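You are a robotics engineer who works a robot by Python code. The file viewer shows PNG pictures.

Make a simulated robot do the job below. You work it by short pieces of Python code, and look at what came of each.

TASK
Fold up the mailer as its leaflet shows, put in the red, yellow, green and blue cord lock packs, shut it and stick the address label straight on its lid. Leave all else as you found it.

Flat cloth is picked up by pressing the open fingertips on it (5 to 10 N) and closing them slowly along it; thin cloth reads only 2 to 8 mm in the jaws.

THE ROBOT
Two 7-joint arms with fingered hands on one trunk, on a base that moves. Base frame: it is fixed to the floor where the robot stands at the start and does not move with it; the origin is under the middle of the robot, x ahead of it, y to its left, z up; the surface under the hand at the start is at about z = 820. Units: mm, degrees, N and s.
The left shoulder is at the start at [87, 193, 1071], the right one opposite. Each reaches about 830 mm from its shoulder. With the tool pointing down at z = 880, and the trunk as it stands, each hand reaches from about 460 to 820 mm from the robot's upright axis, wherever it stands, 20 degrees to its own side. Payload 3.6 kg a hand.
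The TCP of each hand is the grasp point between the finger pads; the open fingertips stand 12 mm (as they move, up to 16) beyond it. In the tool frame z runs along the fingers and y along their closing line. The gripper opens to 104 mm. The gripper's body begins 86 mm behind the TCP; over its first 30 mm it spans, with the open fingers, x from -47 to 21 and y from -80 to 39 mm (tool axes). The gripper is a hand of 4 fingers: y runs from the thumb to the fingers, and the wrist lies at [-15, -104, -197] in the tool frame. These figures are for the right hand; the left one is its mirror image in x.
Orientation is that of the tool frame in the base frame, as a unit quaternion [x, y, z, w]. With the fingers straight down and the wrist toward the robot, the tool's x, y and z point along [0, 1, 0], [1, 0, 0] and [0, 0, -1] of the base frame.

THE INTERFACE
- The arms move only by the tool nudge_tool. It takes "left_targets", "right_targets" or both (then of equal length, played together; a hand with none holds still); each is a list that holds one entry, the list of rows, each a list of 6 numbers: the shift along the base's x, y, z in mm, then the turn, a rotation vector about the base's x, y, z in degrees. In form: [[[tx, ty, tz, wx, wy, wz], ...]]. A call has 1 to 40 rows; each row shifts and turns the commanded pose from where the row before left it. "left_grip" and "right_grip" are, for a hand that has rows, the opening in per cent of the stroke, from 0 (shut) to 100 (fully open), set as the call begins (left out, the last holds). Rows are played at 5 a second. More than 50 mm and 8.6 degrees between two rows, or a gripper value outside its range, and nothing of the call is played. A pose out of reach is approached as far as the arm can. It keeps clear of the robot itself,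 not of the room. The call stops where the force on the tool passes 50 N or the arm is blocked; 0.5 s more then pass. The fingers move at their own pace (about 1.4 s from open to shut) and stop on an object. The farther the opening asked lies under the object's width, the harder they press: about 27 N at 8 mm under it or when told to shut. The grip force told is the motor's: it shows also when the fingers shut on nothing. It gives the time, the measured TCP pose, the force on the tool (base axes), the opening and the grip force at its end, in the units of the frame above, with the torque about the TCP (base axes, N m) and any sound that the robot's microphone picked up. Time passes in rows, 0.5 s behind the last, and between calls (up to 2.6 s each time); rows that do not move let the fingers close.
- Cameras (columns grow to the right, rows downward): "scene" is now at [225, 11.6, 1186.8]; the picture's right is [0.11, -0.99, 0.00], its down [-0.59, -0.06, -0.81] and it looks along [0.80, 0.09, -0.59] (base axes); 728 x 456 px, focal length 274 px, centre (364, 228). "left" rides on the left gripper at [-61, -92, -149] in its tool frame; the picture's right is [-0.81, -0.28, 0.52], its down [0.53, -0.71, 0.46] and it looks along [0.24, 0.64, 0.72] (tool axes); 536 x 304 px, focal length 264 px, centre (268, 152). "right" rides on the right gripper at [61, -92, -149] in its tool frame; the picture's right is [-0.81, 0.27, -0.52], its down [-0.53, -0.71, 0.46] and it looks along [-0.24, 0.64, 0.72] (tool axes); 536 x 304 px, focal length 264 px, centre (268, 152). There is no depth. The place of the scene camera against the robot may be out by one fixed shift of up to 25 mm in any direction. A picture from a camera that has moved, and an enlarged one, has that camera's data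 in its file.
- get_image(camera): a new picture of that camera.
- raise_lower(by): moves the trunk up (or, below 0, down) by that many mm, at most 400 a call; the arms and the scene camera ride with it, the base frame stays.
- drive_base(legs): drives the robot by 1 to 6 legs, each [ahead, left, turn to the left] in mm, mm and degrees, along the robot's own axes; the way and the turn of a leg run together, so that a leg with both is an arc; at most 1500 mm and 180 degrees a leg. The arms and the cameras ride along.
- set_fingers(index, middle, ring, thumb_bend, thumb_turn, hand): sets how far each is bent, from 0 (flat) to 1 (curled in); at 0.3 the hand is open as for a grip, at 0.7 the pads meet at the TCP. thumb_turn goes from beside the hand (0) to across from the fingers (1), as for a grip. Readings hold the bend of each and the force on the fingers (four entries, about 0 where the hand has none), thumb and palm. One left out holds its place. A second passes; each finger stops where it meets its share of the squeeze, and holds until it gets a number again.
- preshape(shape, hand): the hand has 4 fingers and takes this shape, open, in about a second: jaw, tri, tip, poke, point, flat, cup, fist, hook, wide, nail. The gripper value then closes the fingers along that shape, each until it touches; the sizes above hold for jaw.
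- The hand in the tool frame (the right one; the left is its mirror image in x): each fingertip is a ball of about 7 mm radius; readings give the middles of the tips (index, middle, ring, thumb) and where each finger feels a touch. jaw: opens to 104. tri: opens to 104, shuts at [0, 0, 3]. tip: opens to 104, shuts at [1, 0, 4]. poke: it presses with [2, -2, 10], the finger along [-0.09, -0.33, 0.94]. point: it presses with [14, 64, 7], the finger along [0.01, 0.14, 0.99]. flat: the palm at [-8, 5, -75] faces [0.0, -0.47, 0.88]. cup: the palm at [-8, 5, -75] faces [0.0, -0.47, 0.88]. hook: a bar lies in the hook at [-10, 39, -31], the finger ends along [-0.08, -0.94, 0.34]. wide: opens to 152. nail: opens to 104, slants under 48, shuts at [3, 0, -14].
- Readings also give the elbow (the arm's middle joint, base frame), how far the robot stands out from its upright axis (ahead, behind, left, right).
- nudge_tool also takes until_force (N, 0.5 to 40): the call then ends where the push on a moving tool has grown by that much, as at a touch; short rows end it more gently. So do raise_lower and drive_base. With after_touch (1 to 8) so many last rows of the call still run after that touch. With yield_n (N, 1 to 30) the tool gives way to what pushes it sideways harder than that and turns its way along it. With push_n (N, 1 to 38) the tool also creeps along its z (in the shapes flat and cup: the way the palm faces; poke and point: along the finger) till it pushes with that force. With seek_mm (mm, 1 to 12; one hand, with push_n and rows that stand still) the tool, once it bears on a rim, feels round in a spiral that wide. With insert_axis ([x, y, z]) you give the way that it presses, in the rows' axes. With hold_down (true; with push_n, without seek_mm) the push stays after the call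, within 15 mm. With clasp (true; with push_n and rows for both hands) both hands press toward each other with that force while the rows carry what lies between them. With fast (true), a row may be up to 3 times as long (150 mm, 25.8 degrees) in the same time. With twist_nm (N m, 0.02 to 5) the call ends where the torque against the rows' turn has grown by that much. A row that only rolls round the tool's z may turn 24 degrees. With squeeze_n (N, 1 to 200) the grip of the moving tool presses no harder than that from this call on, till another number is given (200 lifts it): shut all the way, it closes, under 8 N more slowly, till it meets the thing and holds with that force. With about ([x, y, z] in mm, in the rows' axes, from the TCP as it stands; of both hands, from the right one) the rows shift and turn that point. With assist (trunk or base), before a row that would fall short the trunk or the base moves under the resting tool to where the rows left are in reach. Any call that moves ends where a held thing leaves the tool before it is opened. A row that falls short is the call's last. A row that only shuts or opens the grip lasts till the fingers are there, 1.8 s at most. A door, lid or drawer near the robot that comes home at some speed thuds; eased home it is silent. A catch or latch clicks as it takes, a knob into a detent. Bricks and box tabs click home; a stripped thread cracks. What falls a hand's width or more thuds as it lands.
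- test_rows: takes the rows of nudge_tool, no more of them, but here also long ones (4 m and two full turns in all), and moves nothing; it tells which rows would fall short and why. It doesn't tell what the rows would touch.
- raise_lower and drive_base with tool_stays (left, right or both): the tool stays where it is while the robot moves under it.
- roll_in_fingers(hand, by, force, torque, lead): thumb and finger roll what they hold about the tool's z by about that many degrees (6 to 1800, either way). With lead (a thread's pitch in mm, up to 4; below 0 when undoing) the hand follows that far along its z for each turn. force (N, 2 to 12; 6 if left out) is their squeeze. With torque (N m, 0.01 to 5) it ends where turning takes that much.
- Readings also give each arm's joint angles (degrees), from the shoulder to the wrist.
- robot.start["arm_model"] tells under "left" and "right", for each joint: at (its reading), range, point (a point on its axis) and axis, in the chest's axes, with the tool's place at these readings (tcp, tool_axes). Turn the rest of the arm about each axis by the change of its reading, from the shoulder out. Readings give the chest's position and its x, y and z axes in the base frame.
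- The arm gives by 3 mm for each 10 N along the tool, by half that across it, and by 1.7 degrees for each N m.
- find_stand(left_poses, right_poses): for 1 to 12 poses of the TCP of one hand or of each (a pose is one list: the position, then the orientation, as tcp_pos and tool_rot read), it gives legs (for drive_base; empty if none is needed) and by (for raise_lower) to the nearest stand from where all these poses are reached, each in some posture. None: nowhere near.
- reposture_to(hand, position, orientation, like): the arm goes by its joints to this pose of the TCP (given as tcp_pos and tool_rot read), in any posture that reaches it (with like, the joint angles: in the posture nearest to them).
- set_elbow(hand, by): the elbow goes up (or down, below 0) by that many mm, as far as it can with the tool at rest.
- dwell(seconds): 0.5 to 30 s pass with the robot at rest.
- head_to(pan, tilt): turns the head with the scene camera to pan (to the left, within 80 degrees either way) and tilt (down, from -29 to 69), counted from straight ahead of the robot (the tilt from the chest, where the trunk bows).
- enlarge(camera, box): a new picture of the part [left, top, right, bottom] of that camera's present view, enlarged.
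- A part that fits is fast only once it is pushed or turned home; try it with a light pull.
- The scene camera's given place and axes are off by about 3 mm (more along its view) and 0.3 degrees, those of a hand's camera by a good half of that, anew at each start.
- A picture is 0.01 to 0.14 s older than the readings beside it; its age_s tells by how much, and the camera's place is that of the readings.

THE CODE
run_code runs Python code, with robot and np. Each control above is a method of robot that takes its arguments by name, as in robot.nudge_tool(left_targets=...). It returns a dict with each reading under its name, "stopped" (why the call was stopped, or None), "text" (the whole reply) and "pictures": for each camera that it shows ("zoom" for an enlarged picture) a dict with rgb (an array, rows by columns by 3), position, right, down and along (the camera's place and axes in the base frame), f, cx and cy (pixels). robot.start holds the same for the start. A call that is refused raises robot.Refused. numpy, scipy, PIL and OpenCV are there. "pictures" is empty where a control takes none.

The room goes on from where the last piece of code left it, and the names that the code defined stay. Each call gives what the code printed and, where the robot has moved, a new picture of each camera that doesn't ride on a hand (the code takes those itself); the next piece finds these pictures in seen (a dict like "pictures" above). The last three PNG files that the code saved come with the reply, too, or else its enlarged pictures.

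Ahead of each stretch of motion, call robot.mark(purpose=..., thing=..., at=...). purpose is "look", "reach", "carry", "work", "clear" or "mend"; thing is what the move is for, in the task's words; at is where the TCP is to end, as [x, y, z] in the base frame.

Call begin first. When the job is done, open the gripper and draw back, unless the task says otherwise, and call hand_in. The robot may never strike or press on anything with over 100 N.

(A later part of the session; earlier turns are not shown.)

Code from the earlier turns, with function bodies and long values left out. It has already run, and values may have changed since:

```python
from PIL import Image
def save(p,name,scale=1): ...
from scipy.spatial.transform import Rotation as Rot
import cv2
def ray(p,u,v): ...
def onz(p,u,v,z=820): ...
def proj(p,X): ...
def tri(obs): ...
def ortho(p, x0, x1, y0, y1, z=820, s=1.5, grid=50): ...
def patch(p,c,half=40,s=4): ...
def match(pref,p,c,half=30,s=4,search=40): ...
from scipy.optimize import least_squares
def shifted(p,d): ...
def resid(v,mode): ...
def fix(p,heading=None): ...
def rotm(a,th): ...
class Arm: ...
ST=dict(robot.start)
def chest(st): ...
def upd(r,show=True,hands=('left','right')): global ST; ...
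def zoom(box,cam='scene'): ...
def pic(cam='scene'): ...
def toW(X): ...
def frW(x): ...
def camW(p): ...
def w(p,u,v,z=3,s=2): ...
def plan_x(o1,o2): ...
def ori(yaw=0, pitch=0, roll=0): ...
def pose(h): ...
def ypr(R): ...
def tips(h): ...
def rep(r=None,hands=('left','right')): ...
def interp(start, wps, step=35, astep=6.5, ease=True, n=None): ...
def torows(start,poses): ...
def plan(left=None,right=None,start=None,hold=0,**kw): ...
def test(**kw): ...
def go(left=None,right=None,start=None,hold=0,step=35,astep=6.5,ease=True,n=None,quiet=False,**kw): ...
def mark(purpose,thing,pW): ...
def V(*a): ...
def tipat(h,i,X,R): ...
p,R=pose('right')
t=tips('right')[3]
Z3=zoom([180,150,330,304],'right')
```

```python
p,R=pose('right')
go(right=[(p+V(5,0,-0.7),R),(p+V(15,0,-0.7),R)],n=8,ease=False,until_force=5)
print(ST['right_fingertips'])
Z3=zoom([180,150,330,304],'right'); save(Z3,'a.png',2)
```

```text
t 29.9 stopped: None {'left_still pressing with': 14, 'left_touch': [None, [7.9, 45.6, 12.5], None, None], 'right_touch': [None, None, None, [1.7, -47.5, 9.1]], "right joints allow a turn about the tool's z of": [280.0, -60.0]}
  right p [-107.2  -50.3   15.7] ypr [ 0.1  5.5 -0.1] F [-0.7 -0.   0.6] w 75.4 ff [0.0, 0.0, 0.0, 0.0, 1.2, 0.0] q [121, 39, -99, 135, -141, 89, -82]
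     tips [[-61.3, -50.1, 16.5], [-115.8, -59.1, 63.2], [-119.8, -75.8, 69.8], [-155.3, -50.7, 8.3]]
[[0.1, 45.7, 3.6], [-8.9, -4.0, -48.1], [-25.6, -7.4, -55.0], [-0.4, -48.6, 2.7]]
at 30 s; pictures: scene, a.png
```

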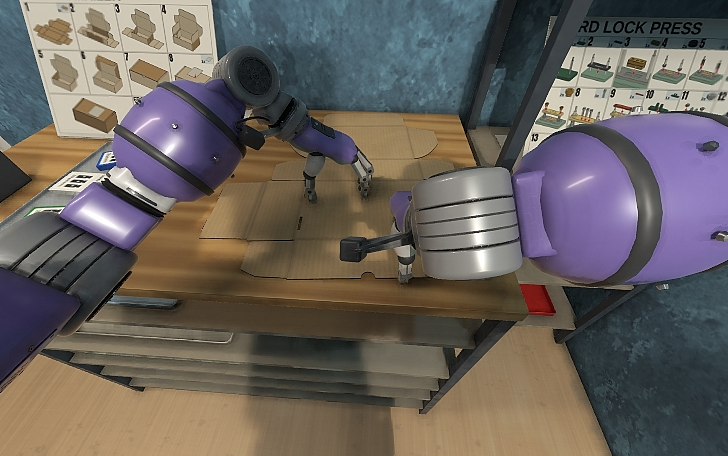

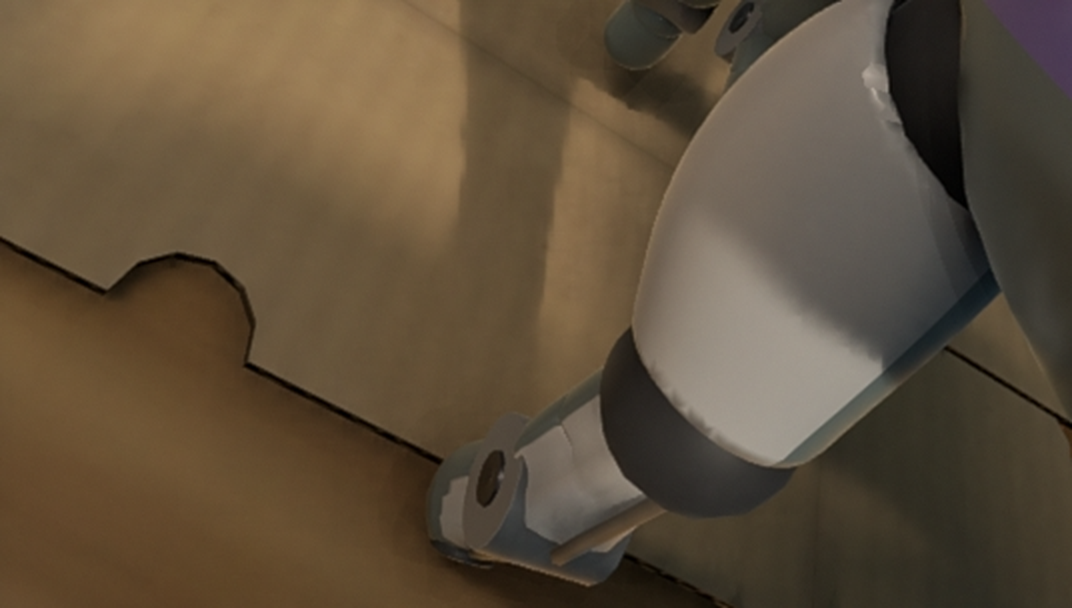

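```python
print(w(Z3,248,364),w(Z3,440,460),w(Z3,104,290))
p,R=pose('right')
go(right=[(p+V(1,0,-1.2),R),(p+V(6,0,-1.2),R)],n=4,ease=False,hold=3)
print(ST['right_fingertips'])
```

```text
[-149.2  -13.1    3. ] [-149.   -45.8    3. ] [-149.     9.4    3. ]
t 31.8 stopped: None {'left_mean force': [0.41, 4.64, 14.03], 'left_still pressing with': 14, 'left_touch': [None, [8.2, 47.2, 12.1], None, None], 'right_mean force': [-4.62, 0.38, 3.7], 'right_touch': [None, None, None, [0.5, -47.9, 8.5]], "right joints allow a turn about the tool's z of": [280.0, -60.0]}
  right p [-101.7  -49.8   14.5] ypr [0.2 5.  0.1] F [-5.9 -1.   4.3] w 77.2 ff [0.0, 0.1, 0.0, 0.0, 7.1, 0.0] q [121, 39, -98, 134, -141, 88, -83]
     tips [[-55.8, -49.6, 14.9], [-109.8, -58.8, 62.1], [-113.8, -75.5, 68.6], [-150.5, -49.8, 6.7]]
[[0.1, 45.7, 3.6], [-8.9, -4.0, -48.1], [-25.6, -7.4, -55.0], [0.1, -49.3, 3.5]]
at 32 s; pictures: scene
```

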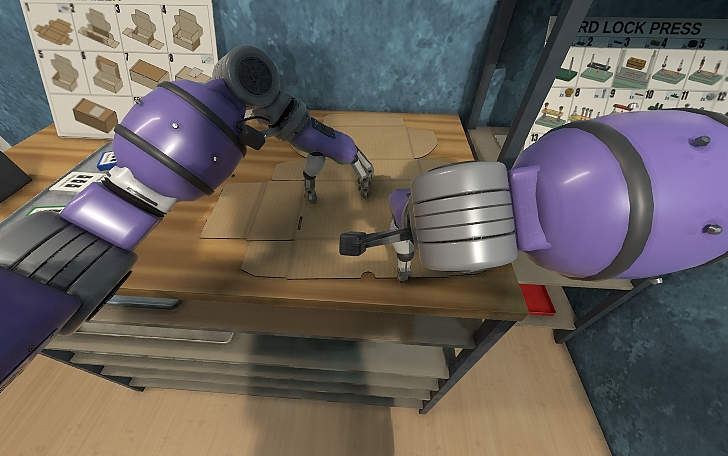

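```python
Z3=zoom([180,150,330,304],'right'); save(Z3,'a.png',2)
p,R=pose('right')
go(right=[(p+V(1,0,3),R),(p+V(2,0,8),R),(p+V(4,0,16),R)],n=5,ease=False,hold=2)
print(ST['right_fingertips'])
Z4=zoom([180,150,330,304],'right'); save(Z4,'b.png',2)
```

```text
t 33.7 stopped: None {'left_mean force': [-0.23, 1.71, 13.4], 'left_still pressing with': 14, 'left_touch': [None, [9.7, 49.9, 11.6], None, [-3.4, -52.6, 10.9]], 'right_mean force': [0.09, -0.05, 0.28], "right joints allow a turn about the tool's z of": [280.0, -60.0]}
  right p [-96.6 -49.7  28.3] ypr [ 0.1  5.5 -0.1] F [-0.3 -0.7 -0.4] w 77.2 ff [0.0, 0.1, 0.0, 0.0, 0.1, 0.1] q [123, 40, -97, 133, -139, 89, -84]
     tips [[-50.8, -49.6, 29.1], [-105.2, -58.6, 75.8], [-109.3, -75.3, 82.4], [-143.1, -49.4, 20.6]]
[[0.1, 45.7, 3.6], [-8.9, -4.0, -48.1], [-25.6, -7.4, -55.0], [0.4, -47.0, 3.2]]
at 34 s; pictures: scene, a.png, b.png
```

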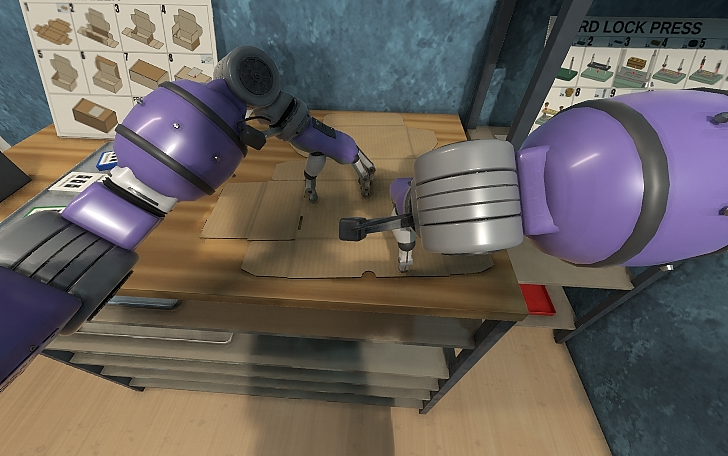

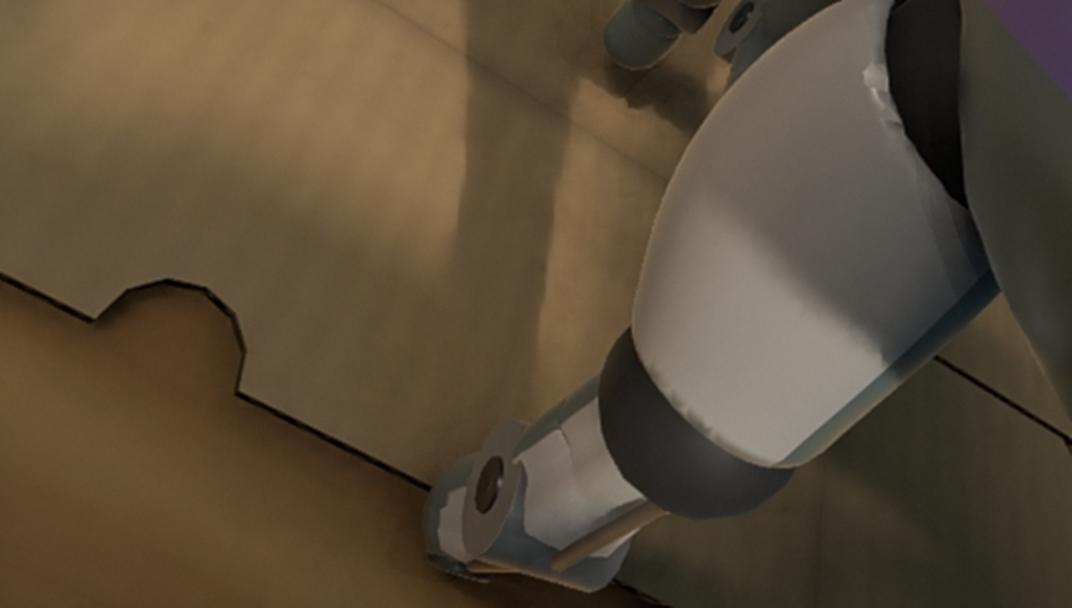

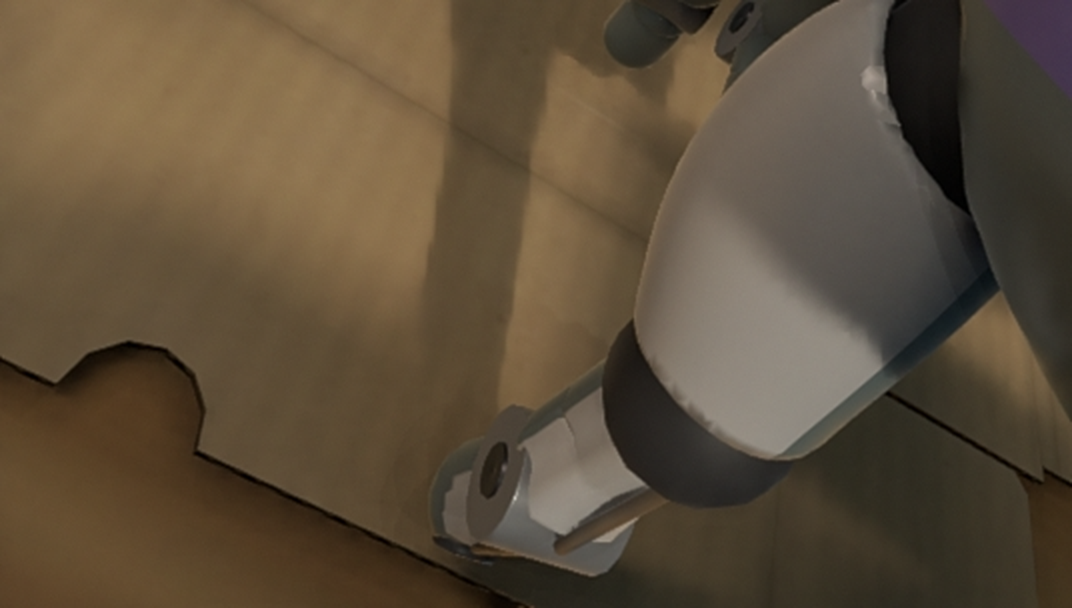

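```python
def Rx(a): return Rot.from_euler('x',a,degrees=True).as_matrix()
def Ry(a): return Rot.from_euler('y',a,degrees=True).as_matrix()
def Rz(a): return Rot.from_euler('z',a,degrees=True).as_matrix()
HX,HY,HW,HE=76.3,121.2,75.2,118.6
EAR=[(0,3.3),(69,3.3),(72.3,6.7),(72,57),(47.5,69.5),(0,72)]
WING=[(0,0),(14,5),(32,20),(50,42),(65.5,66),(65.5,119),(0,141.5)]
BOX=dict(x=0,y=0,yaw=0,F=0,B=0,eFL=0,eFR=0,eBL=0,eBR=0,oL=0,oR=0,sL=0,sR=0,iL=0,iR=0,lid=0,wL=0,wR=0,tuck=0,z=2.7,roll=0,pitch=0)
def frames(b):
    # each panel: (origin, R) with flat-blank axes; a flat point q (relative to the hinge origin) maps to o+R@q
    F={}; R0=Rz(b['yaw'])@Rx(b['roll'])@Ry(b['pitch']); o0=V(b['x'],b['y'],b['z']); F['base']=(o0,R0)
    def ch(n,par,off,R): o,Rp=F[par]; F[n]=(o+Rp@V(*off),Rp@R)
    ch('F','base',(-HX,0,0),Ry(b['F'])); ch('B','base',(HX,0,0),Ry(-b['B']))
    ch('lid','B',(HW,0,0),Ry(-b['lid'])); ch('tuck','lid',(147,0,0),Ry(-b['tuck']))
    for s,n in((1,'L'),(-1,'R')):
        ch('eF'+n,'F',(0,s*HE,0),Rx(s*b['eF'+n])); ch('eB'+n,'B',(0,s*HE,0),Rx(s*b['eB'+n]))
        ch('o'+n,'base',(0,s*HY,0),Rx(s*b['o'+n])); ch('s'+n,'o'+n,(0,s*75.8,0),Rx(s*b['s'+n])); ch('i'+n,'s'+n,(0,s*5.7,0),Rx(s*b['i'+n]))
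        ch('w'+n,'lid',(0,s*110.2,0),Rx(s*b['w'+n]))
    return F
POLY={'base':[(-HX,-HY),(HX,-HY),(HX,HY),(-HX,HY)],'F':[(0,-HE),(0,HE),(-HW,HE),(-HW,11),(-HW+8,8),(-HW+11,0),(-HW+8,-8),(-HW,-11),(-HW,-HE)],'B':[(0,-HE),(HW,-HE),(HW,HE),(0,HE)],'lid':[(0,-110.2),(147,-110.2),(147,110.2),(0,110.2)],'tuck':[(0,-104.2),(50,-104.2),(63,-99),(69,-86),(69,86),(63,99),(50,104.2),(0,104.2)]}
for s,n in((1,'L'),(-1,'R')):
    POLY['eF'+n]=[(-t,s*q) for q,t in EAR]; POLY['eB'+n]=[(t,s*q) for q,t in EAR]; POLY['w'+n]=[(t,s*q) for q,t in WING]
    POLY['o'+n]=[(-77.4,0),(77.4,0),(77.4,s*75.8),(-77.4,s*75.8)]; POLY['s'+n]=[(-73.5,0),(73.5,0),(73.5,s*5.7),(-73.5,s*5.7)]
    POLY['i'+n]=[(x,s*y) for x,y in[(-73.3,0),(73.3,0),(70.7,73.8),(55,73.8),(52,77.4),(27,77.4),(24,73.8),(-24,73.8),(-27,77.4),(-52,77.4),(-55,73.8),(-70.7,73.8)]]
def pt(b,n,x,y,z=0): o,R=frames(b)[n]; return o+R@V(x,y,z)
def overlay(p,b,name,s=2,only=None,extra=None):
    im=cv2.resize(np.asarray(p['rgb']).astype(np.uint8),None,fx=s,fy=s,interpolation=cv2.INTER_CUBIC); c=camW(p); F=frames(b)
    for n,P in POLY.items():
        if only and n not in only: continue
        o,R=F[n]; X=o+np.c_[np.array(P),np.zeros(len(P))]@R.T
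        if ((X-c['position'])@c['along']).min()<20: continue
        cv2.polylines(im,[np.round((proj(c,X)*s-.5)*8).astype(np.int32)],True,(0,255,255),1,cv2.LINE_AA,3)
    if extra is not None:
        for X in extra: cv2.circle(im,tuple(int(x) for x in proj(c,X)*s),4,(255,0,0),1)
    Image.fromarray(im).save(name)
def fit(obs,free,b=None):
    # obs: (picture, u, v, panel, x, y[, z]) with u,v in 2x pixels
    b=dict(b or BOX)
    def f(v):
        bb=dict(b); bb.update(zip(free,v))
        return np.concatenate([(proj(camW(o[0]),pt(bb,*o[3:]))-[o[1]/2,o[2]/2])*np.linalg.norm(pt(bb,*o[3:])-camW(o[0])['position'])/o[0]['f'] for o in obs])
    s=least_squares(f,[b[k] for k in free]); b.update(zip(free,s.x)); print({k:round(b[k],1) for k in free},'res mm',np.round(s.fun,1).tolist()); return b
Z=zoom([190,100,540,320]); overlay(Z,BOX,'a.png')
```

```text
at 34 s; pictures: a.png
```

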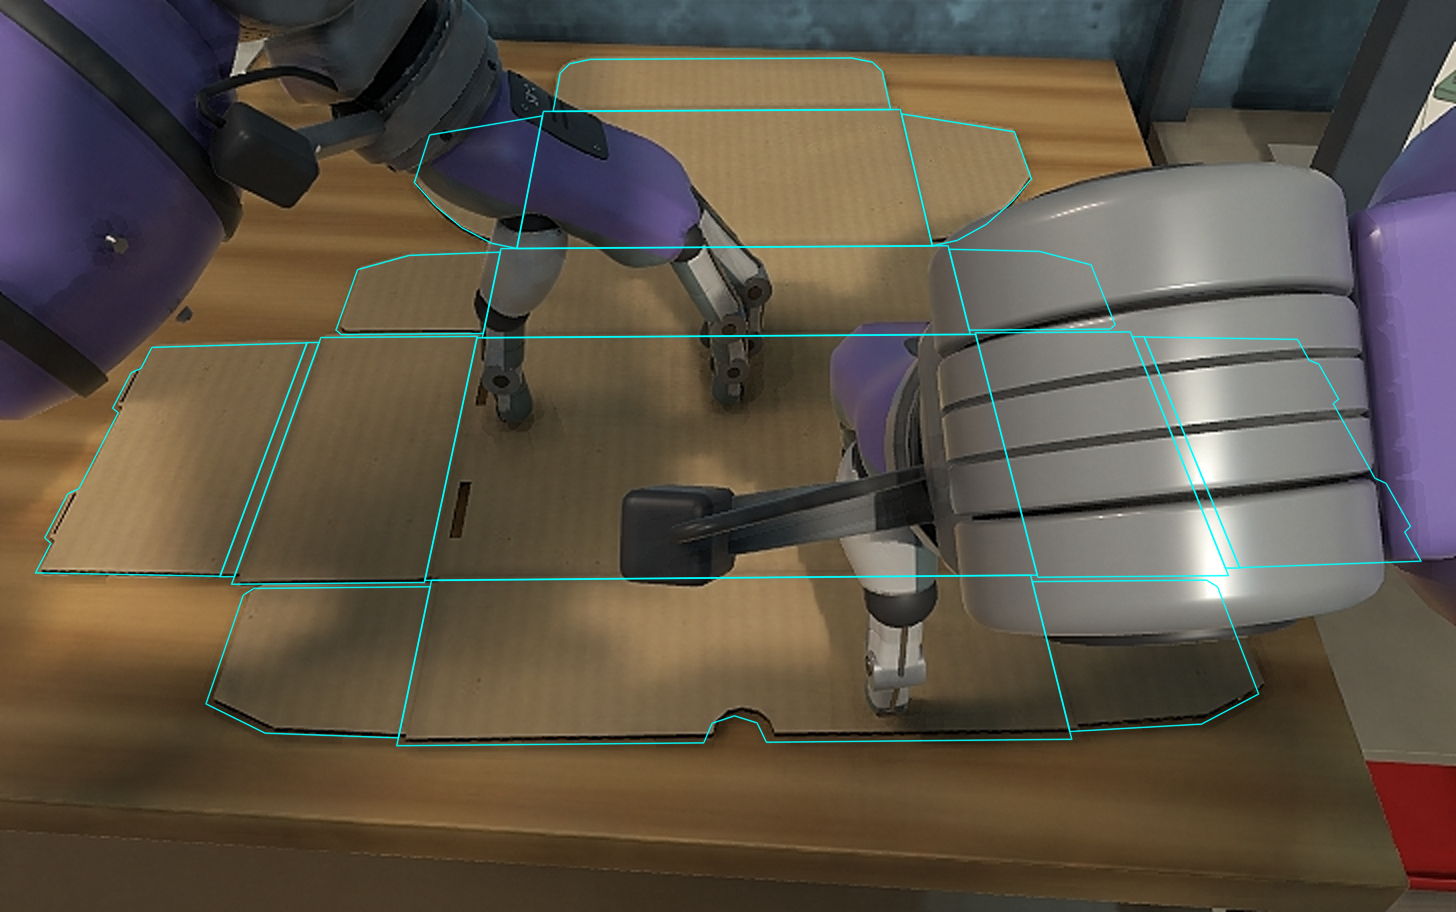

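```python
Za=zoom([225,225,395,295]); overlay(Za,BOX,'a.png')
Zl=zoom([400,0,536,90],'left'); save(Zl,'b.png',2)
Zr=zoom([0,100,300,304],'right'); overlay(Zr,BOX,'c.png')
```

```text
at 34 s; pictures: a.png, b.png, c.png
```

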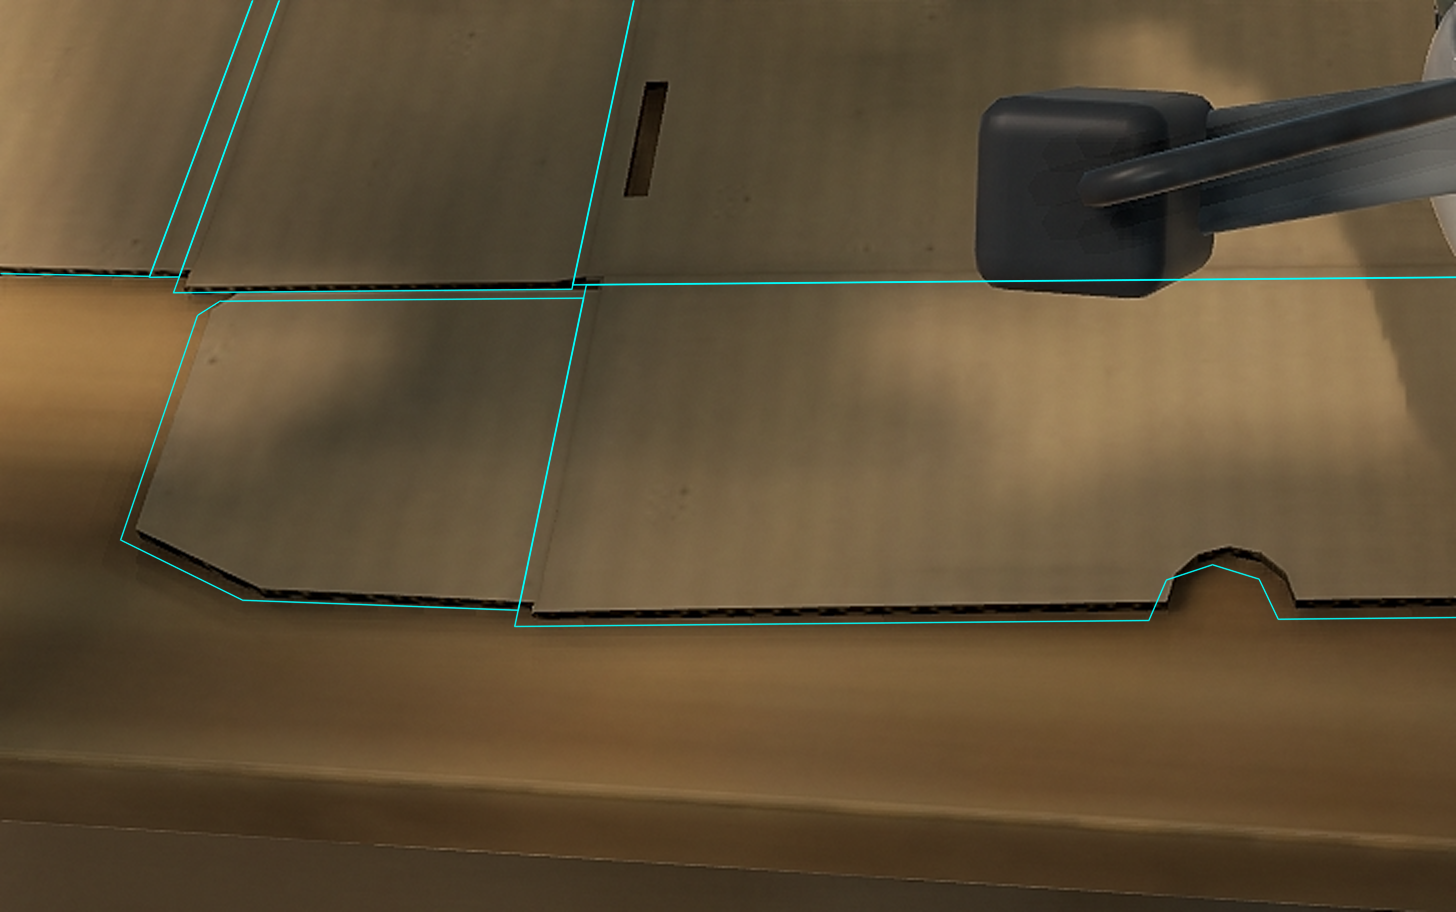

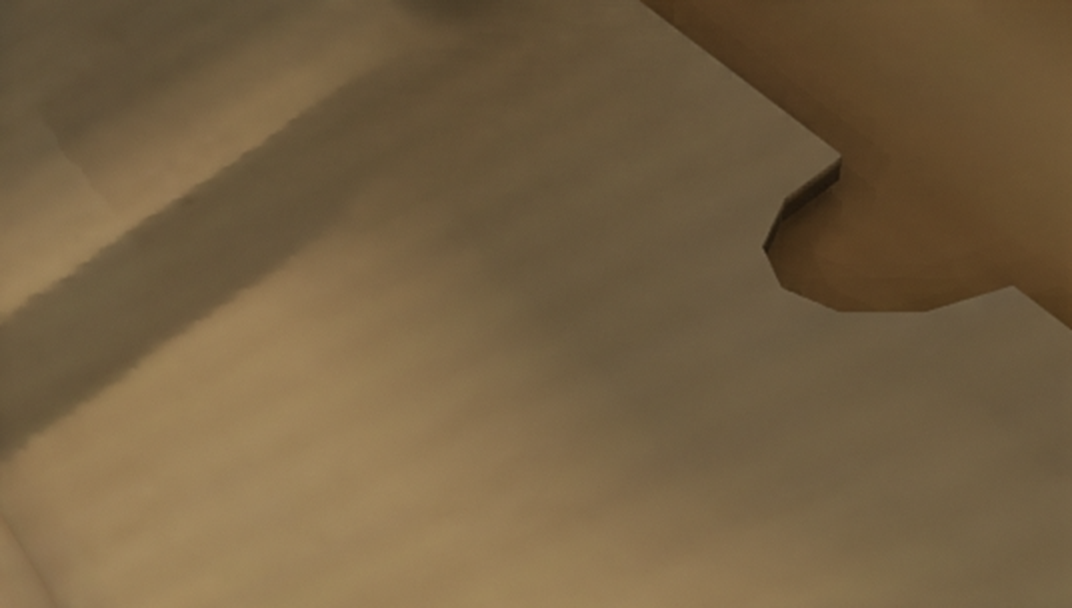

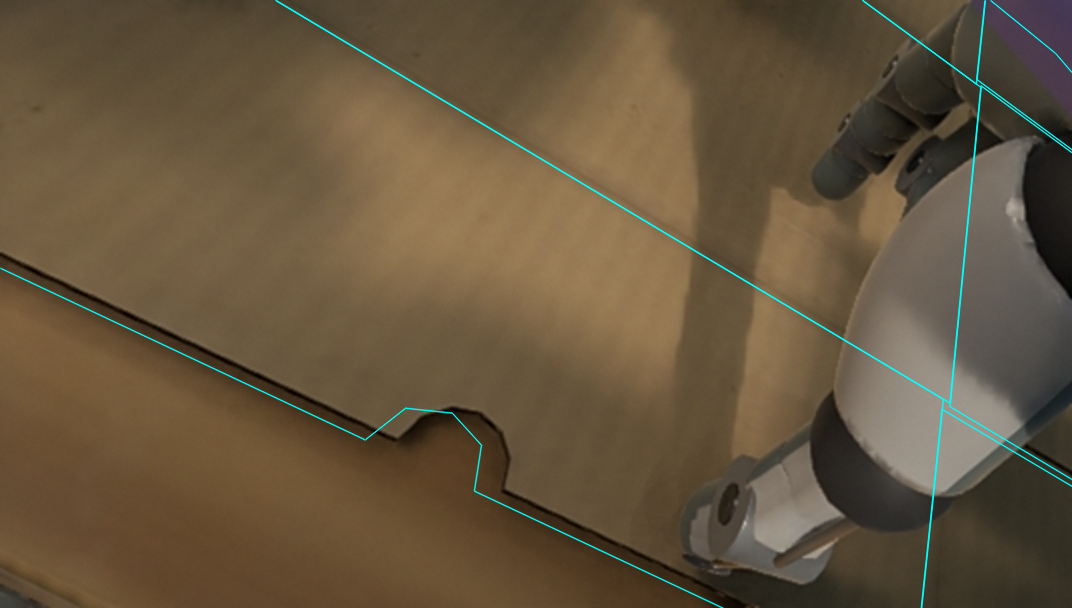

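```python
BOX.update(x=3,y=-3)
mark('carry','mailer',(-45,50,14))
r=upd(robot.drive_base(legs=[[-70,0,0]])); rep(r)
print(ST['robot x, y, heading'])
Z=zoom([190,100,540,320]); BOX.update(x=-67); overlay(Z,BOX,'a.png')
```

```text
t 35.1 stopped: None {'left_touch': [None, [9.8, 44.5, 12.0], None, [-4.5, -53.0, 11.2]]}
  left p [-46.5  50.2  13.6] ypr [-79.6   0.6   0.1] F [-2.  -2.1 14.5] w 79.6 ff [0.0, 12.5, 0.0, 0.0, 1.4, 0.0] q [94, 21, -44, 76, 76, -83, -40]
     tips [[-43.7, 3.7, 10.1], [-29.8, 7.2, 9.8], [-12.4, 8.9, 14.4], [-55.9, 96.7, 10.0]]
  right p [-166.3  -48.9   28.7] ypr [ 0.2  5.5 -0.2] F [ 1.2 -0.4 -0.1] w 77.4 ff [0.1, 0.0, 0.0, 0.1, 0.0, 0.0] q [123, 40, -97, 133, -139, 89, -84]
     tips [[-120.5, -48.6, 29.5], [-174.8, -57.7, 76.2], [-178.8, -74.4, 82.8], [-212.8, -48.7, 21.0]]
[-205.7, -473.1, -9.6]
at 35 s; pictures: scene, a.png
```

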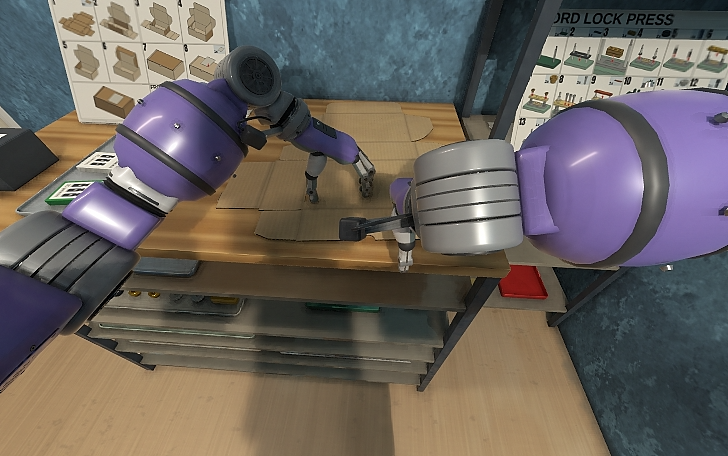

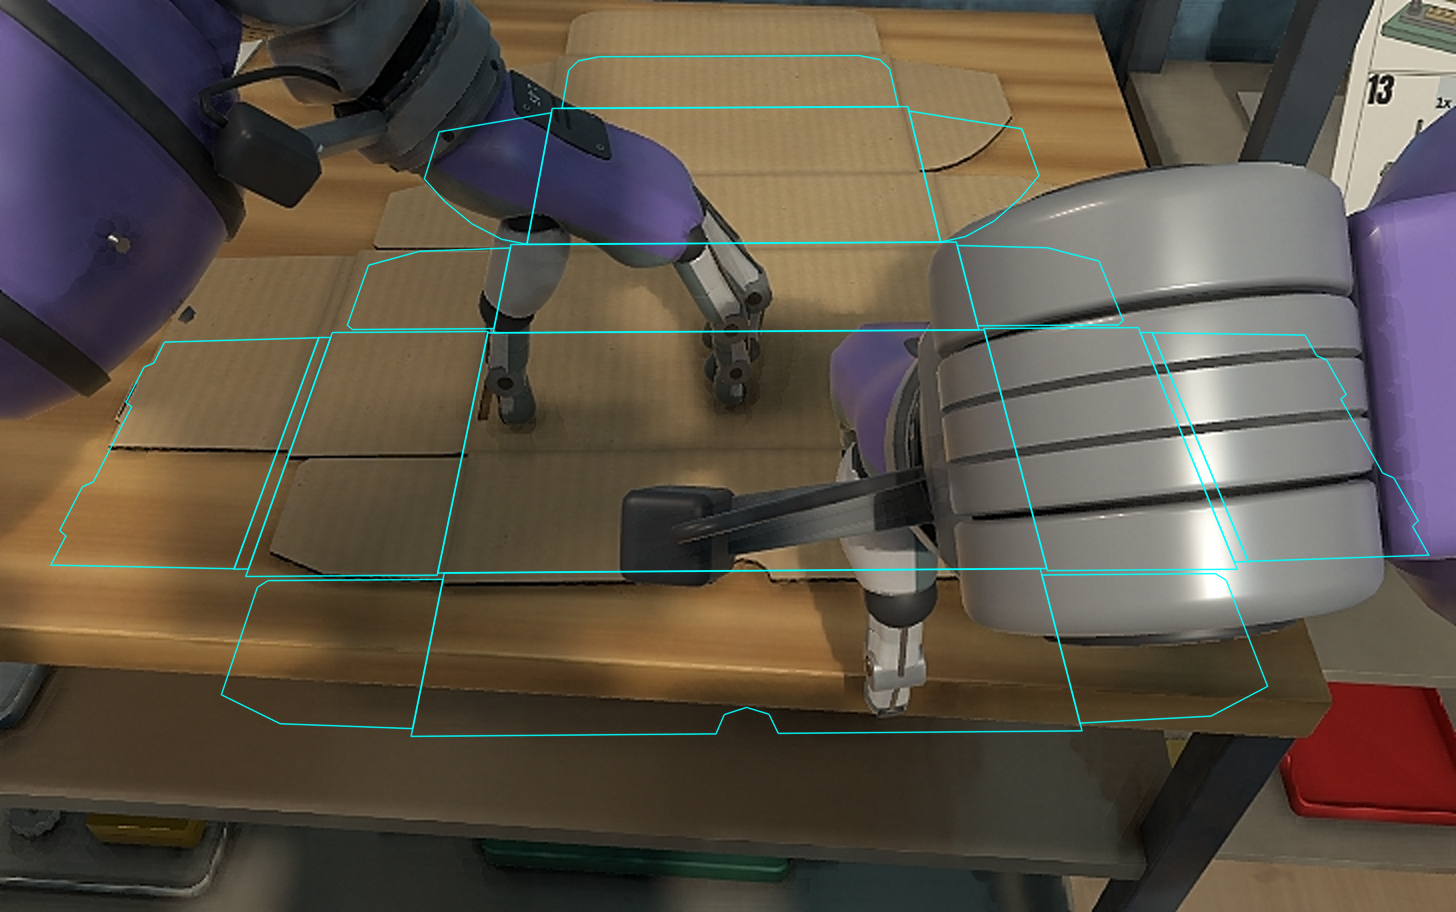

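```python
BOX.update(x=3)
mark('mend','mailer',(-10,80,45))
go(left=[(V(-35,58,35),ori(-80)),(V(-10,80,45),ori(-80))],n=4)
r=upd(robot.set_fingers(index=.14,middle=.14,ring=.14,thumb_bend=0.1,thumb_turn=0.1,hand='left')); rep(r,['left']); print(ST['left_fingertips'])
Z=zoom([230,60,450,240]); overlay(Z,BOX,'a.png')
```

```text
t 36.3 stopped: None {"left joints allow a turn about the tool's z of": [30.0, -180.0]}
  left p [-7.9 79.2 46.1] ypr [-80.3  -0.    0. ] F [ 0.5 -0.1  0. ] w 80.1 ff [0.1, 0.1, 0.0, 0.1, 0.0, 0.0] q [101, 19, -42, 62, 79, -87, -48]
     tips [[-5.6, 32.7, 42.1], [10.7, 35.3, 42.5], [25.7, 37.5, 46.4], [-16.2, 124.9, 43.2]]
t 37.5 stopped: None {'left_mean force': [-0.22, -0.21, 0.14], 'right_mean force': [0.11, -0.12, 0.08]}
  left p [-8.  79.2 45.7] ypr [-80.3  -0.    0. ] F [ 0.2  0.6 -0.2] w 142.5 ff [0.1, 0.0, 0.1, 0.0, 0.1, 0.1] q [101, 19, -42, 63, 79, -87, -48]
     tips [[-3.7, -1.5, 54.6], [16.7, 0.9, 48.4], [35.4, 5.5, 54.8], [-63.2, 145.0, 57.8]]
[[-9.4, 80.3, -8.9], [11.2, 81.4, -2.7], [30.4, 80.0, -9.1], [-43.4, -74.1, -12.1]]
at 37 s; pictures: scene, a.png
```

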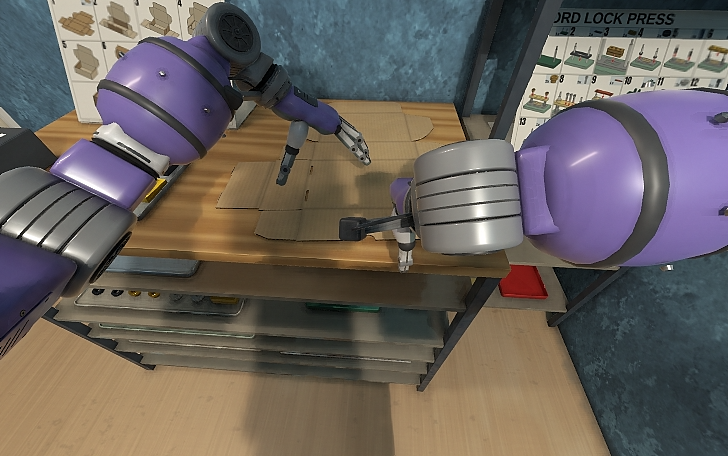

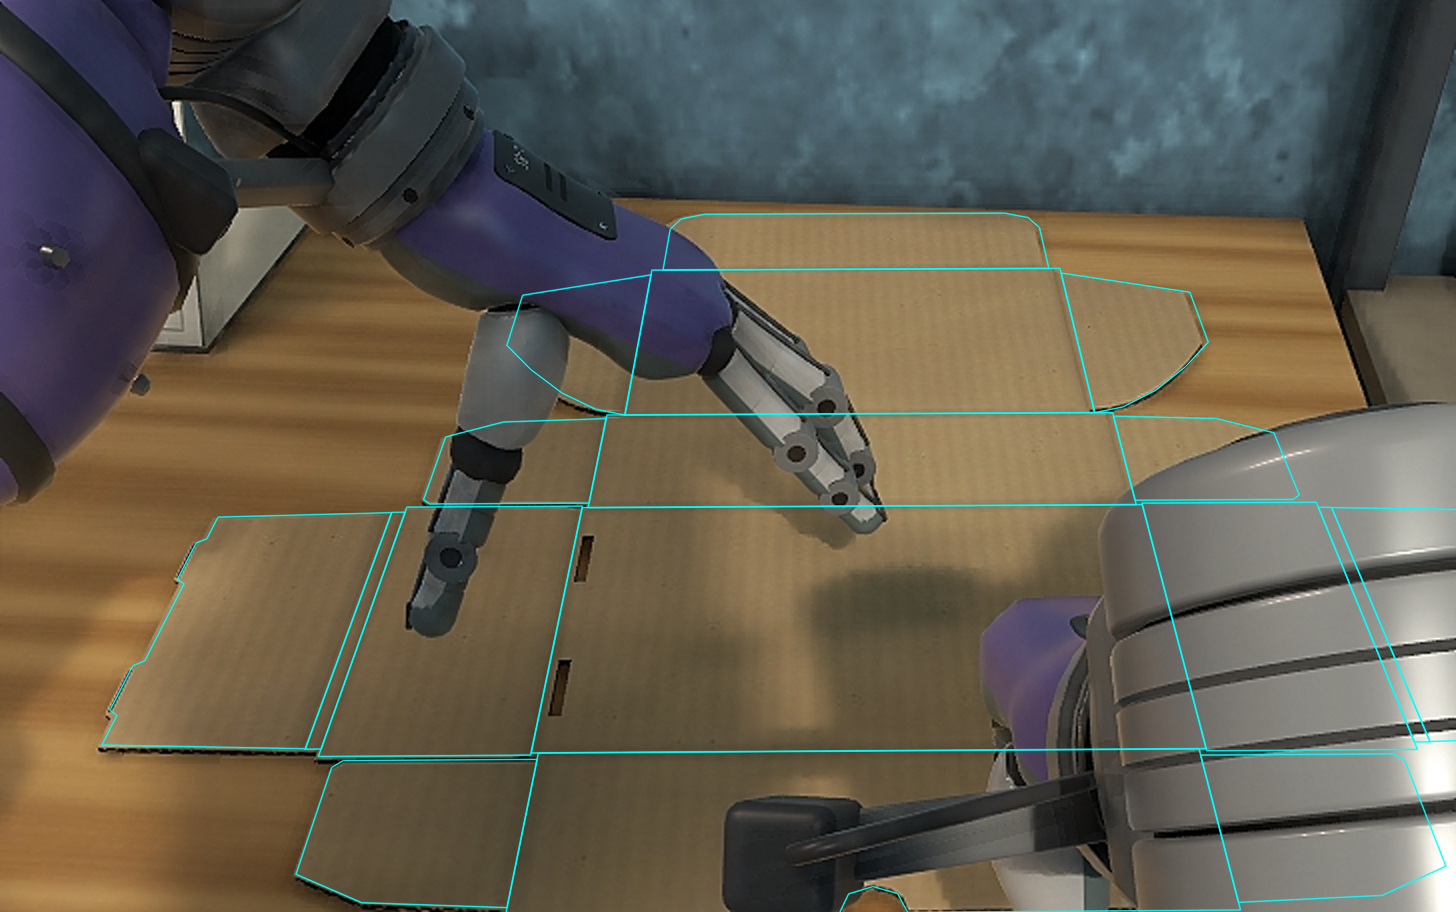

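```python
mark('carry','mailer',(-75,80,12))
R=ori(-80,-4)
go(left=[tipat('left',1,(18,0,17),R)],n=3,quiet=True)
p,R=pose('left')
go(left=[(p+V(0,0,-16),R)],n=5,ease=False,until_force=6)
p,R=pose('left')
go(left=[(p+V(-70,0,0),R)],n=8,push_n=7)
Z=zoom([190,100,540,320]); BOX.update(x=-67); overlay(Z,BOX,'a.png')
```

```text
t 40.3 stopped: stopped in row 5 (left hand): the force on the tool changed by as much as was asked; the commanded pose now lies on the row's line, as far along as the tool got {'left_touch': [None, [11.2, 85.7, 3.2], None, None], "left joints allow a turn about the tool's z of": [30.0, -170.0], 'stopped in row 5 (left hand)': "the force on the tool changed by as much as was asked; the commanded pose now lies on the row's line, as far along as the tool got"}
  left p [-7.  76.8 10.6] ypr [-79.9  -3.    0.6] F [-0.3 -1.   2.8] w 159.5 ff [0.0, 3.3, 0.1, 0.1, 0.0, 0.0] q [99, 18, -44, 62, 75, -85, -49]
     tips [[-2.2, -4.8, 15.5], [17.7, -5.0, 9.2], [36.5, 2.0, 15.9], [-117.8, 103.4, 87.0]]
t 42.4 stopped: None {'left_touch': [None, [11.4, 89.1, -0.2], None, None], "left joints allow a turn about the tool's z of": [80.0, -100.0]}
  left p [-75.7  79.7   7.1] ypr [-79.2  -2.6   0.6] F [ 4.3 -0.9  7.2] w 159.5 ff [0.0, 7.9, 0.1, 0.0, 0.1, 0.0] q [90, 26, -42, 87, 75, -86, -36]
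     tips [[-70.0, -1.8, 12.5], [-47.3, -4.3, 6.7], [-31.3, 5.4, 12.9], [-186.9, 105.4, 83.2]]
at 43 s; pictures: scene, a.png
```

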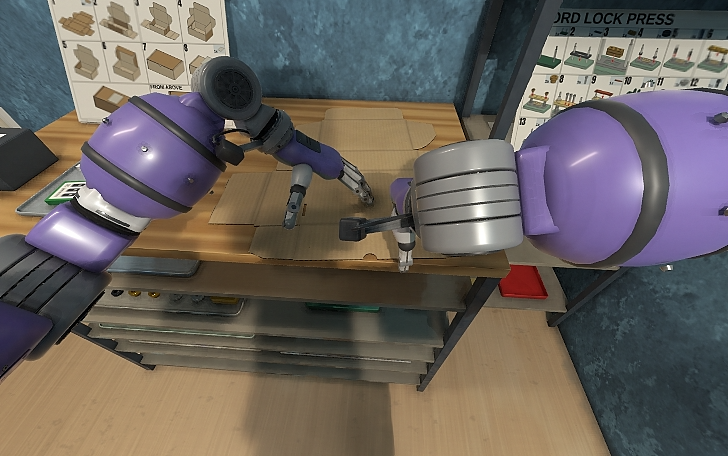

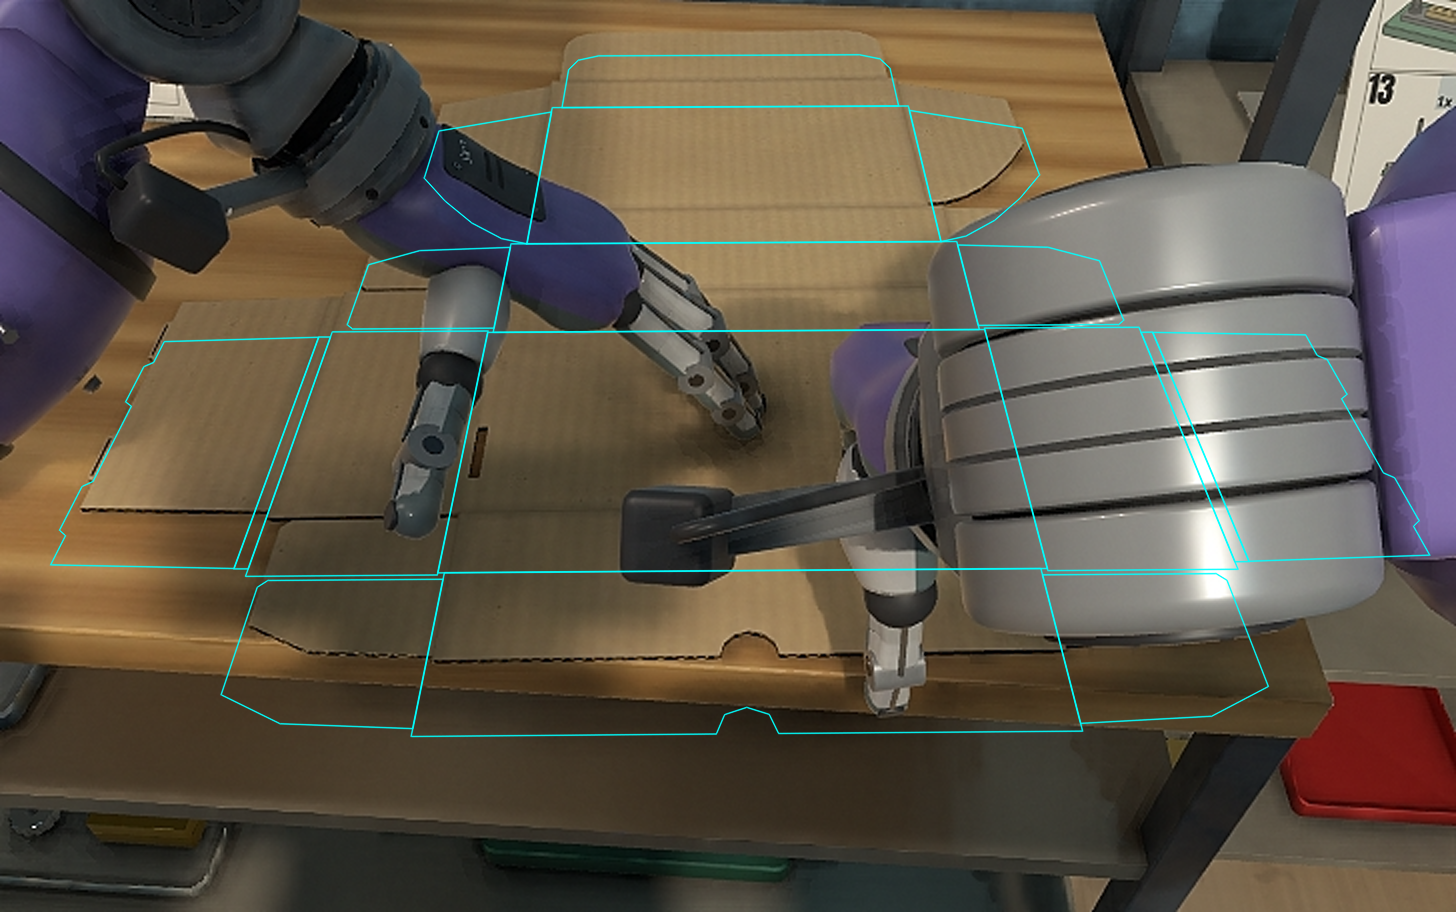

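```python
BOX=fit([(Z,722,656,'F',-HW,11),(Z,778,655,'F',-HW,-11),(Z,434,659,'F',-HW,HE),(Z,82,507,'iL',-70.7,73.8),(Z,1008,99,'wR',119,-65.5)],['x','y','yaw'])
mark('carry','mailer',(-35,80,8))
p,R=pose('left')
go(left=[(p+V(3,0,14),R),(p+V(45,0,22),R)],n=3,quiet=True)
r=upd(robot.set_fingers(index=.17,middle=.14,ring=.17,thumb_bend=0.75,thumb_turn=0.9,hand='left')); rep(r,['left']); print(ST['left_fingertips'])
```

```text
{'x': np.float64(-32.8), 'y': np.float64(-3.5), 'yaw': np.float64(0.6)} res mm [-0.3, -0.3, 0.8, -0.3, -0.8, 0.3, 0.3, 0.2, 0.0, 0.2]
t 45.1 stopped: None {'left_mean force': [0.01, -0.21, -0.16], 'right_mean force': [0.23, 0.04, 0.01]}
  left p [-33.7  78.4  24.2] ypr [-79.6  -4.    0.2] F [ 0.6 -0.7 -0.1] w 77.6 ff [0.1, 0.0, 0.0, 0.0, 0.1, 0.0] q [97, 21, -43, 72, 75, -88, -42]
     tips [[-27.6, 1.1, 25.1], [-7.8, -3.4, 21.7], [8.2, 7.5, 27.3], [-94.6, 61.5, 42.9]]
[[-7.9, 76.9, -6.3], [10.7, 85.1, -3.4], [28.4, 76.9, -8.4], [-62.9, 4.3, -19.2]]
at 45 s; pictures: scene
```

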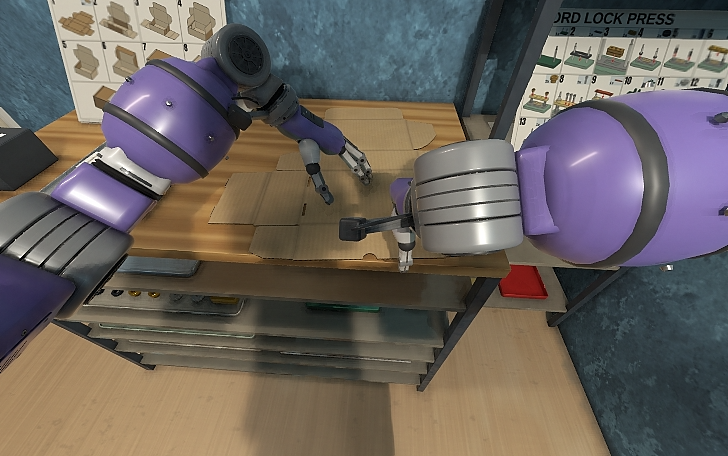

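```python
mark('carry','mailer',(-72,78,7))
p,R=pose('left')
go(left=[(p+V(0,0,-20),R)],n=5,ease=False,until_force=8)
p,R=pose('left')
rows=[[0.]*6]*3+plan(left=[(p+V(-40,0,0),R)],n=6)['left_targets'][0]
r=upd(robot.nudge_tool(left_targets=[rows],push_n=12,hold_down=True)); rep(r,['left'])
Z=zoom([190,100,540,320]); BOX.update(x=-70); overlay(Z,BOX,'a.png')
```

```text
t 46.6 stopped: None {'left_touch': [None, [9.9, 88.7, 1.0], None, None], "left joints allow a turn about the tool's z of": [40.0, -190.0]}
  left p [-32.6  80.5   8.4] ypr [-79.6  -3.1   0.4] F [0.3 3.  6.5] w 78.1 ff [0.1, 6.7, 0.0, 0.1, 0.1, 0.0] q [95, 21, -43, 72, 75, -86, -44]
     tips [[-26.5, 3.2, 10.5], [-6.1, -2.8, 7.8], [9.2, 9.6, 12.8], [-95.6, 63.3, 29.7]]
t 48.9 stopped: None {'left_still pressing with': 12, 'left_touch': [None, [8.9, 91.2, 0.0], None, None], "left joints allow a turn about the tool's z of": [80.0, -220.0]}
  left p [-73.2  79.4   6.1] ypr [-79.3  -1.8   0.5] F [ 0.3 -1.9 11. ] w 79.9 ff [0.3, 10.6, 0.0, 0.0, 0.0, 0.1] q [89, 26, -42, 86, 75, -86, -37]
     tips [[-66.5, 1.0, 9.9], [-46.3, -5.0, 8.5], [-31.0, 8.9, 12.3], [-139.3, 60.5, 30.0]]
at 49 s; pictures: scene, a.png
```

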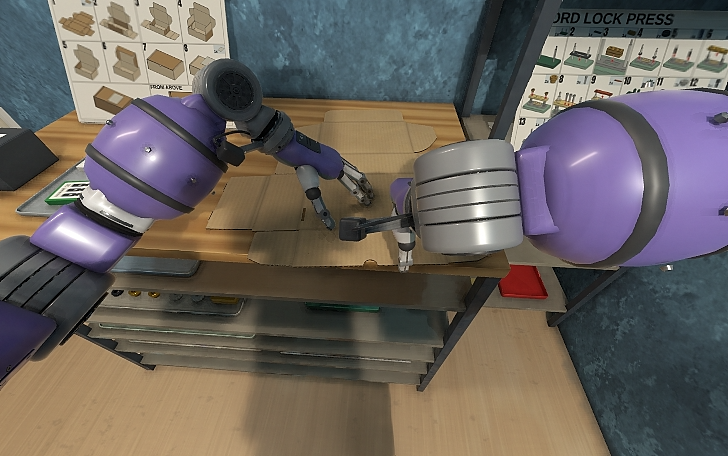

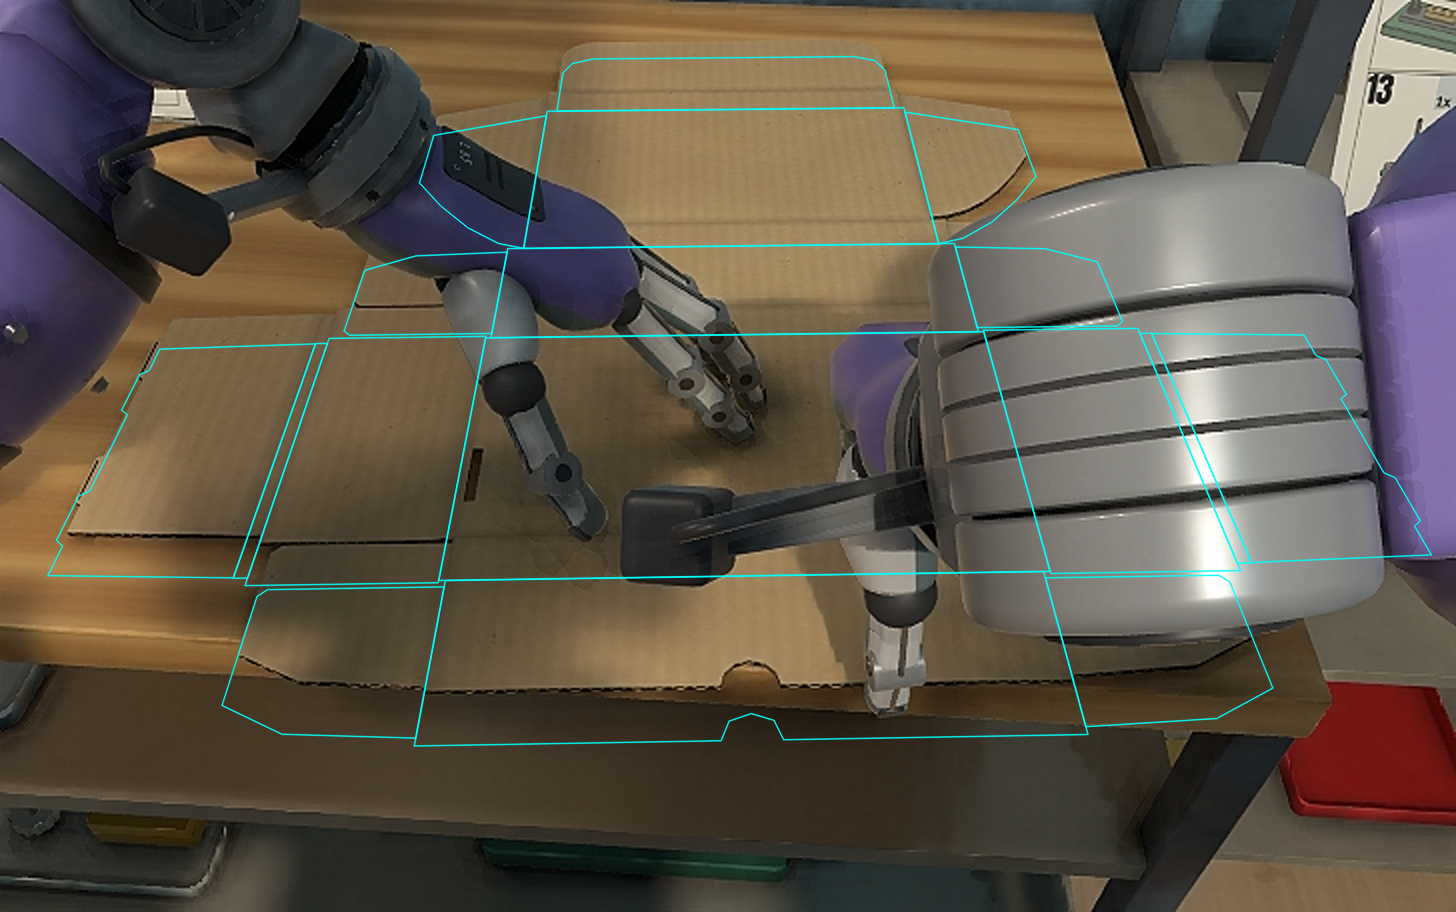

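```python
BOX=fit([(Z,722,686,'F',-HW,11),(Z,780,685,'F',-HW,-11),(Z,426,689,'F',-HW,HE),(Z,69,532,'iL',-70.7,73.8),(Z,1011,111,'wR',119,-65.5)],['x','y','yaw'])
print(ST['left_bend'],ST['left_fingertips'],ST['left_shape'])
Za=zoom([200,225,520,300]); overlay(Za,BOX,'a.png',extra=[V(-207.3,-213.7,0),V(-191,0,0),V(-183.4,100,0),V(-175.8,200,0)])
```

```text
{'x': np.float64(-46.7), 'y': np.float64(-3.4), 'yaw': np.float64(0.6)} res mm [-0.5, -0.1, 0.3, -0.1, -0.3, 0.6, 0.4, 0.0, 0.0, -0.3]
[0.16, 0.13, 0.17, 0.84, 0.18] [[-7.9, 78.1, -6.4], [10.8, 87.8, -5.1], [28.4, 76.9, -8.4], [-68.2, 5.5, -24.7]] fingers
at 49 s; pictures: a.png
```

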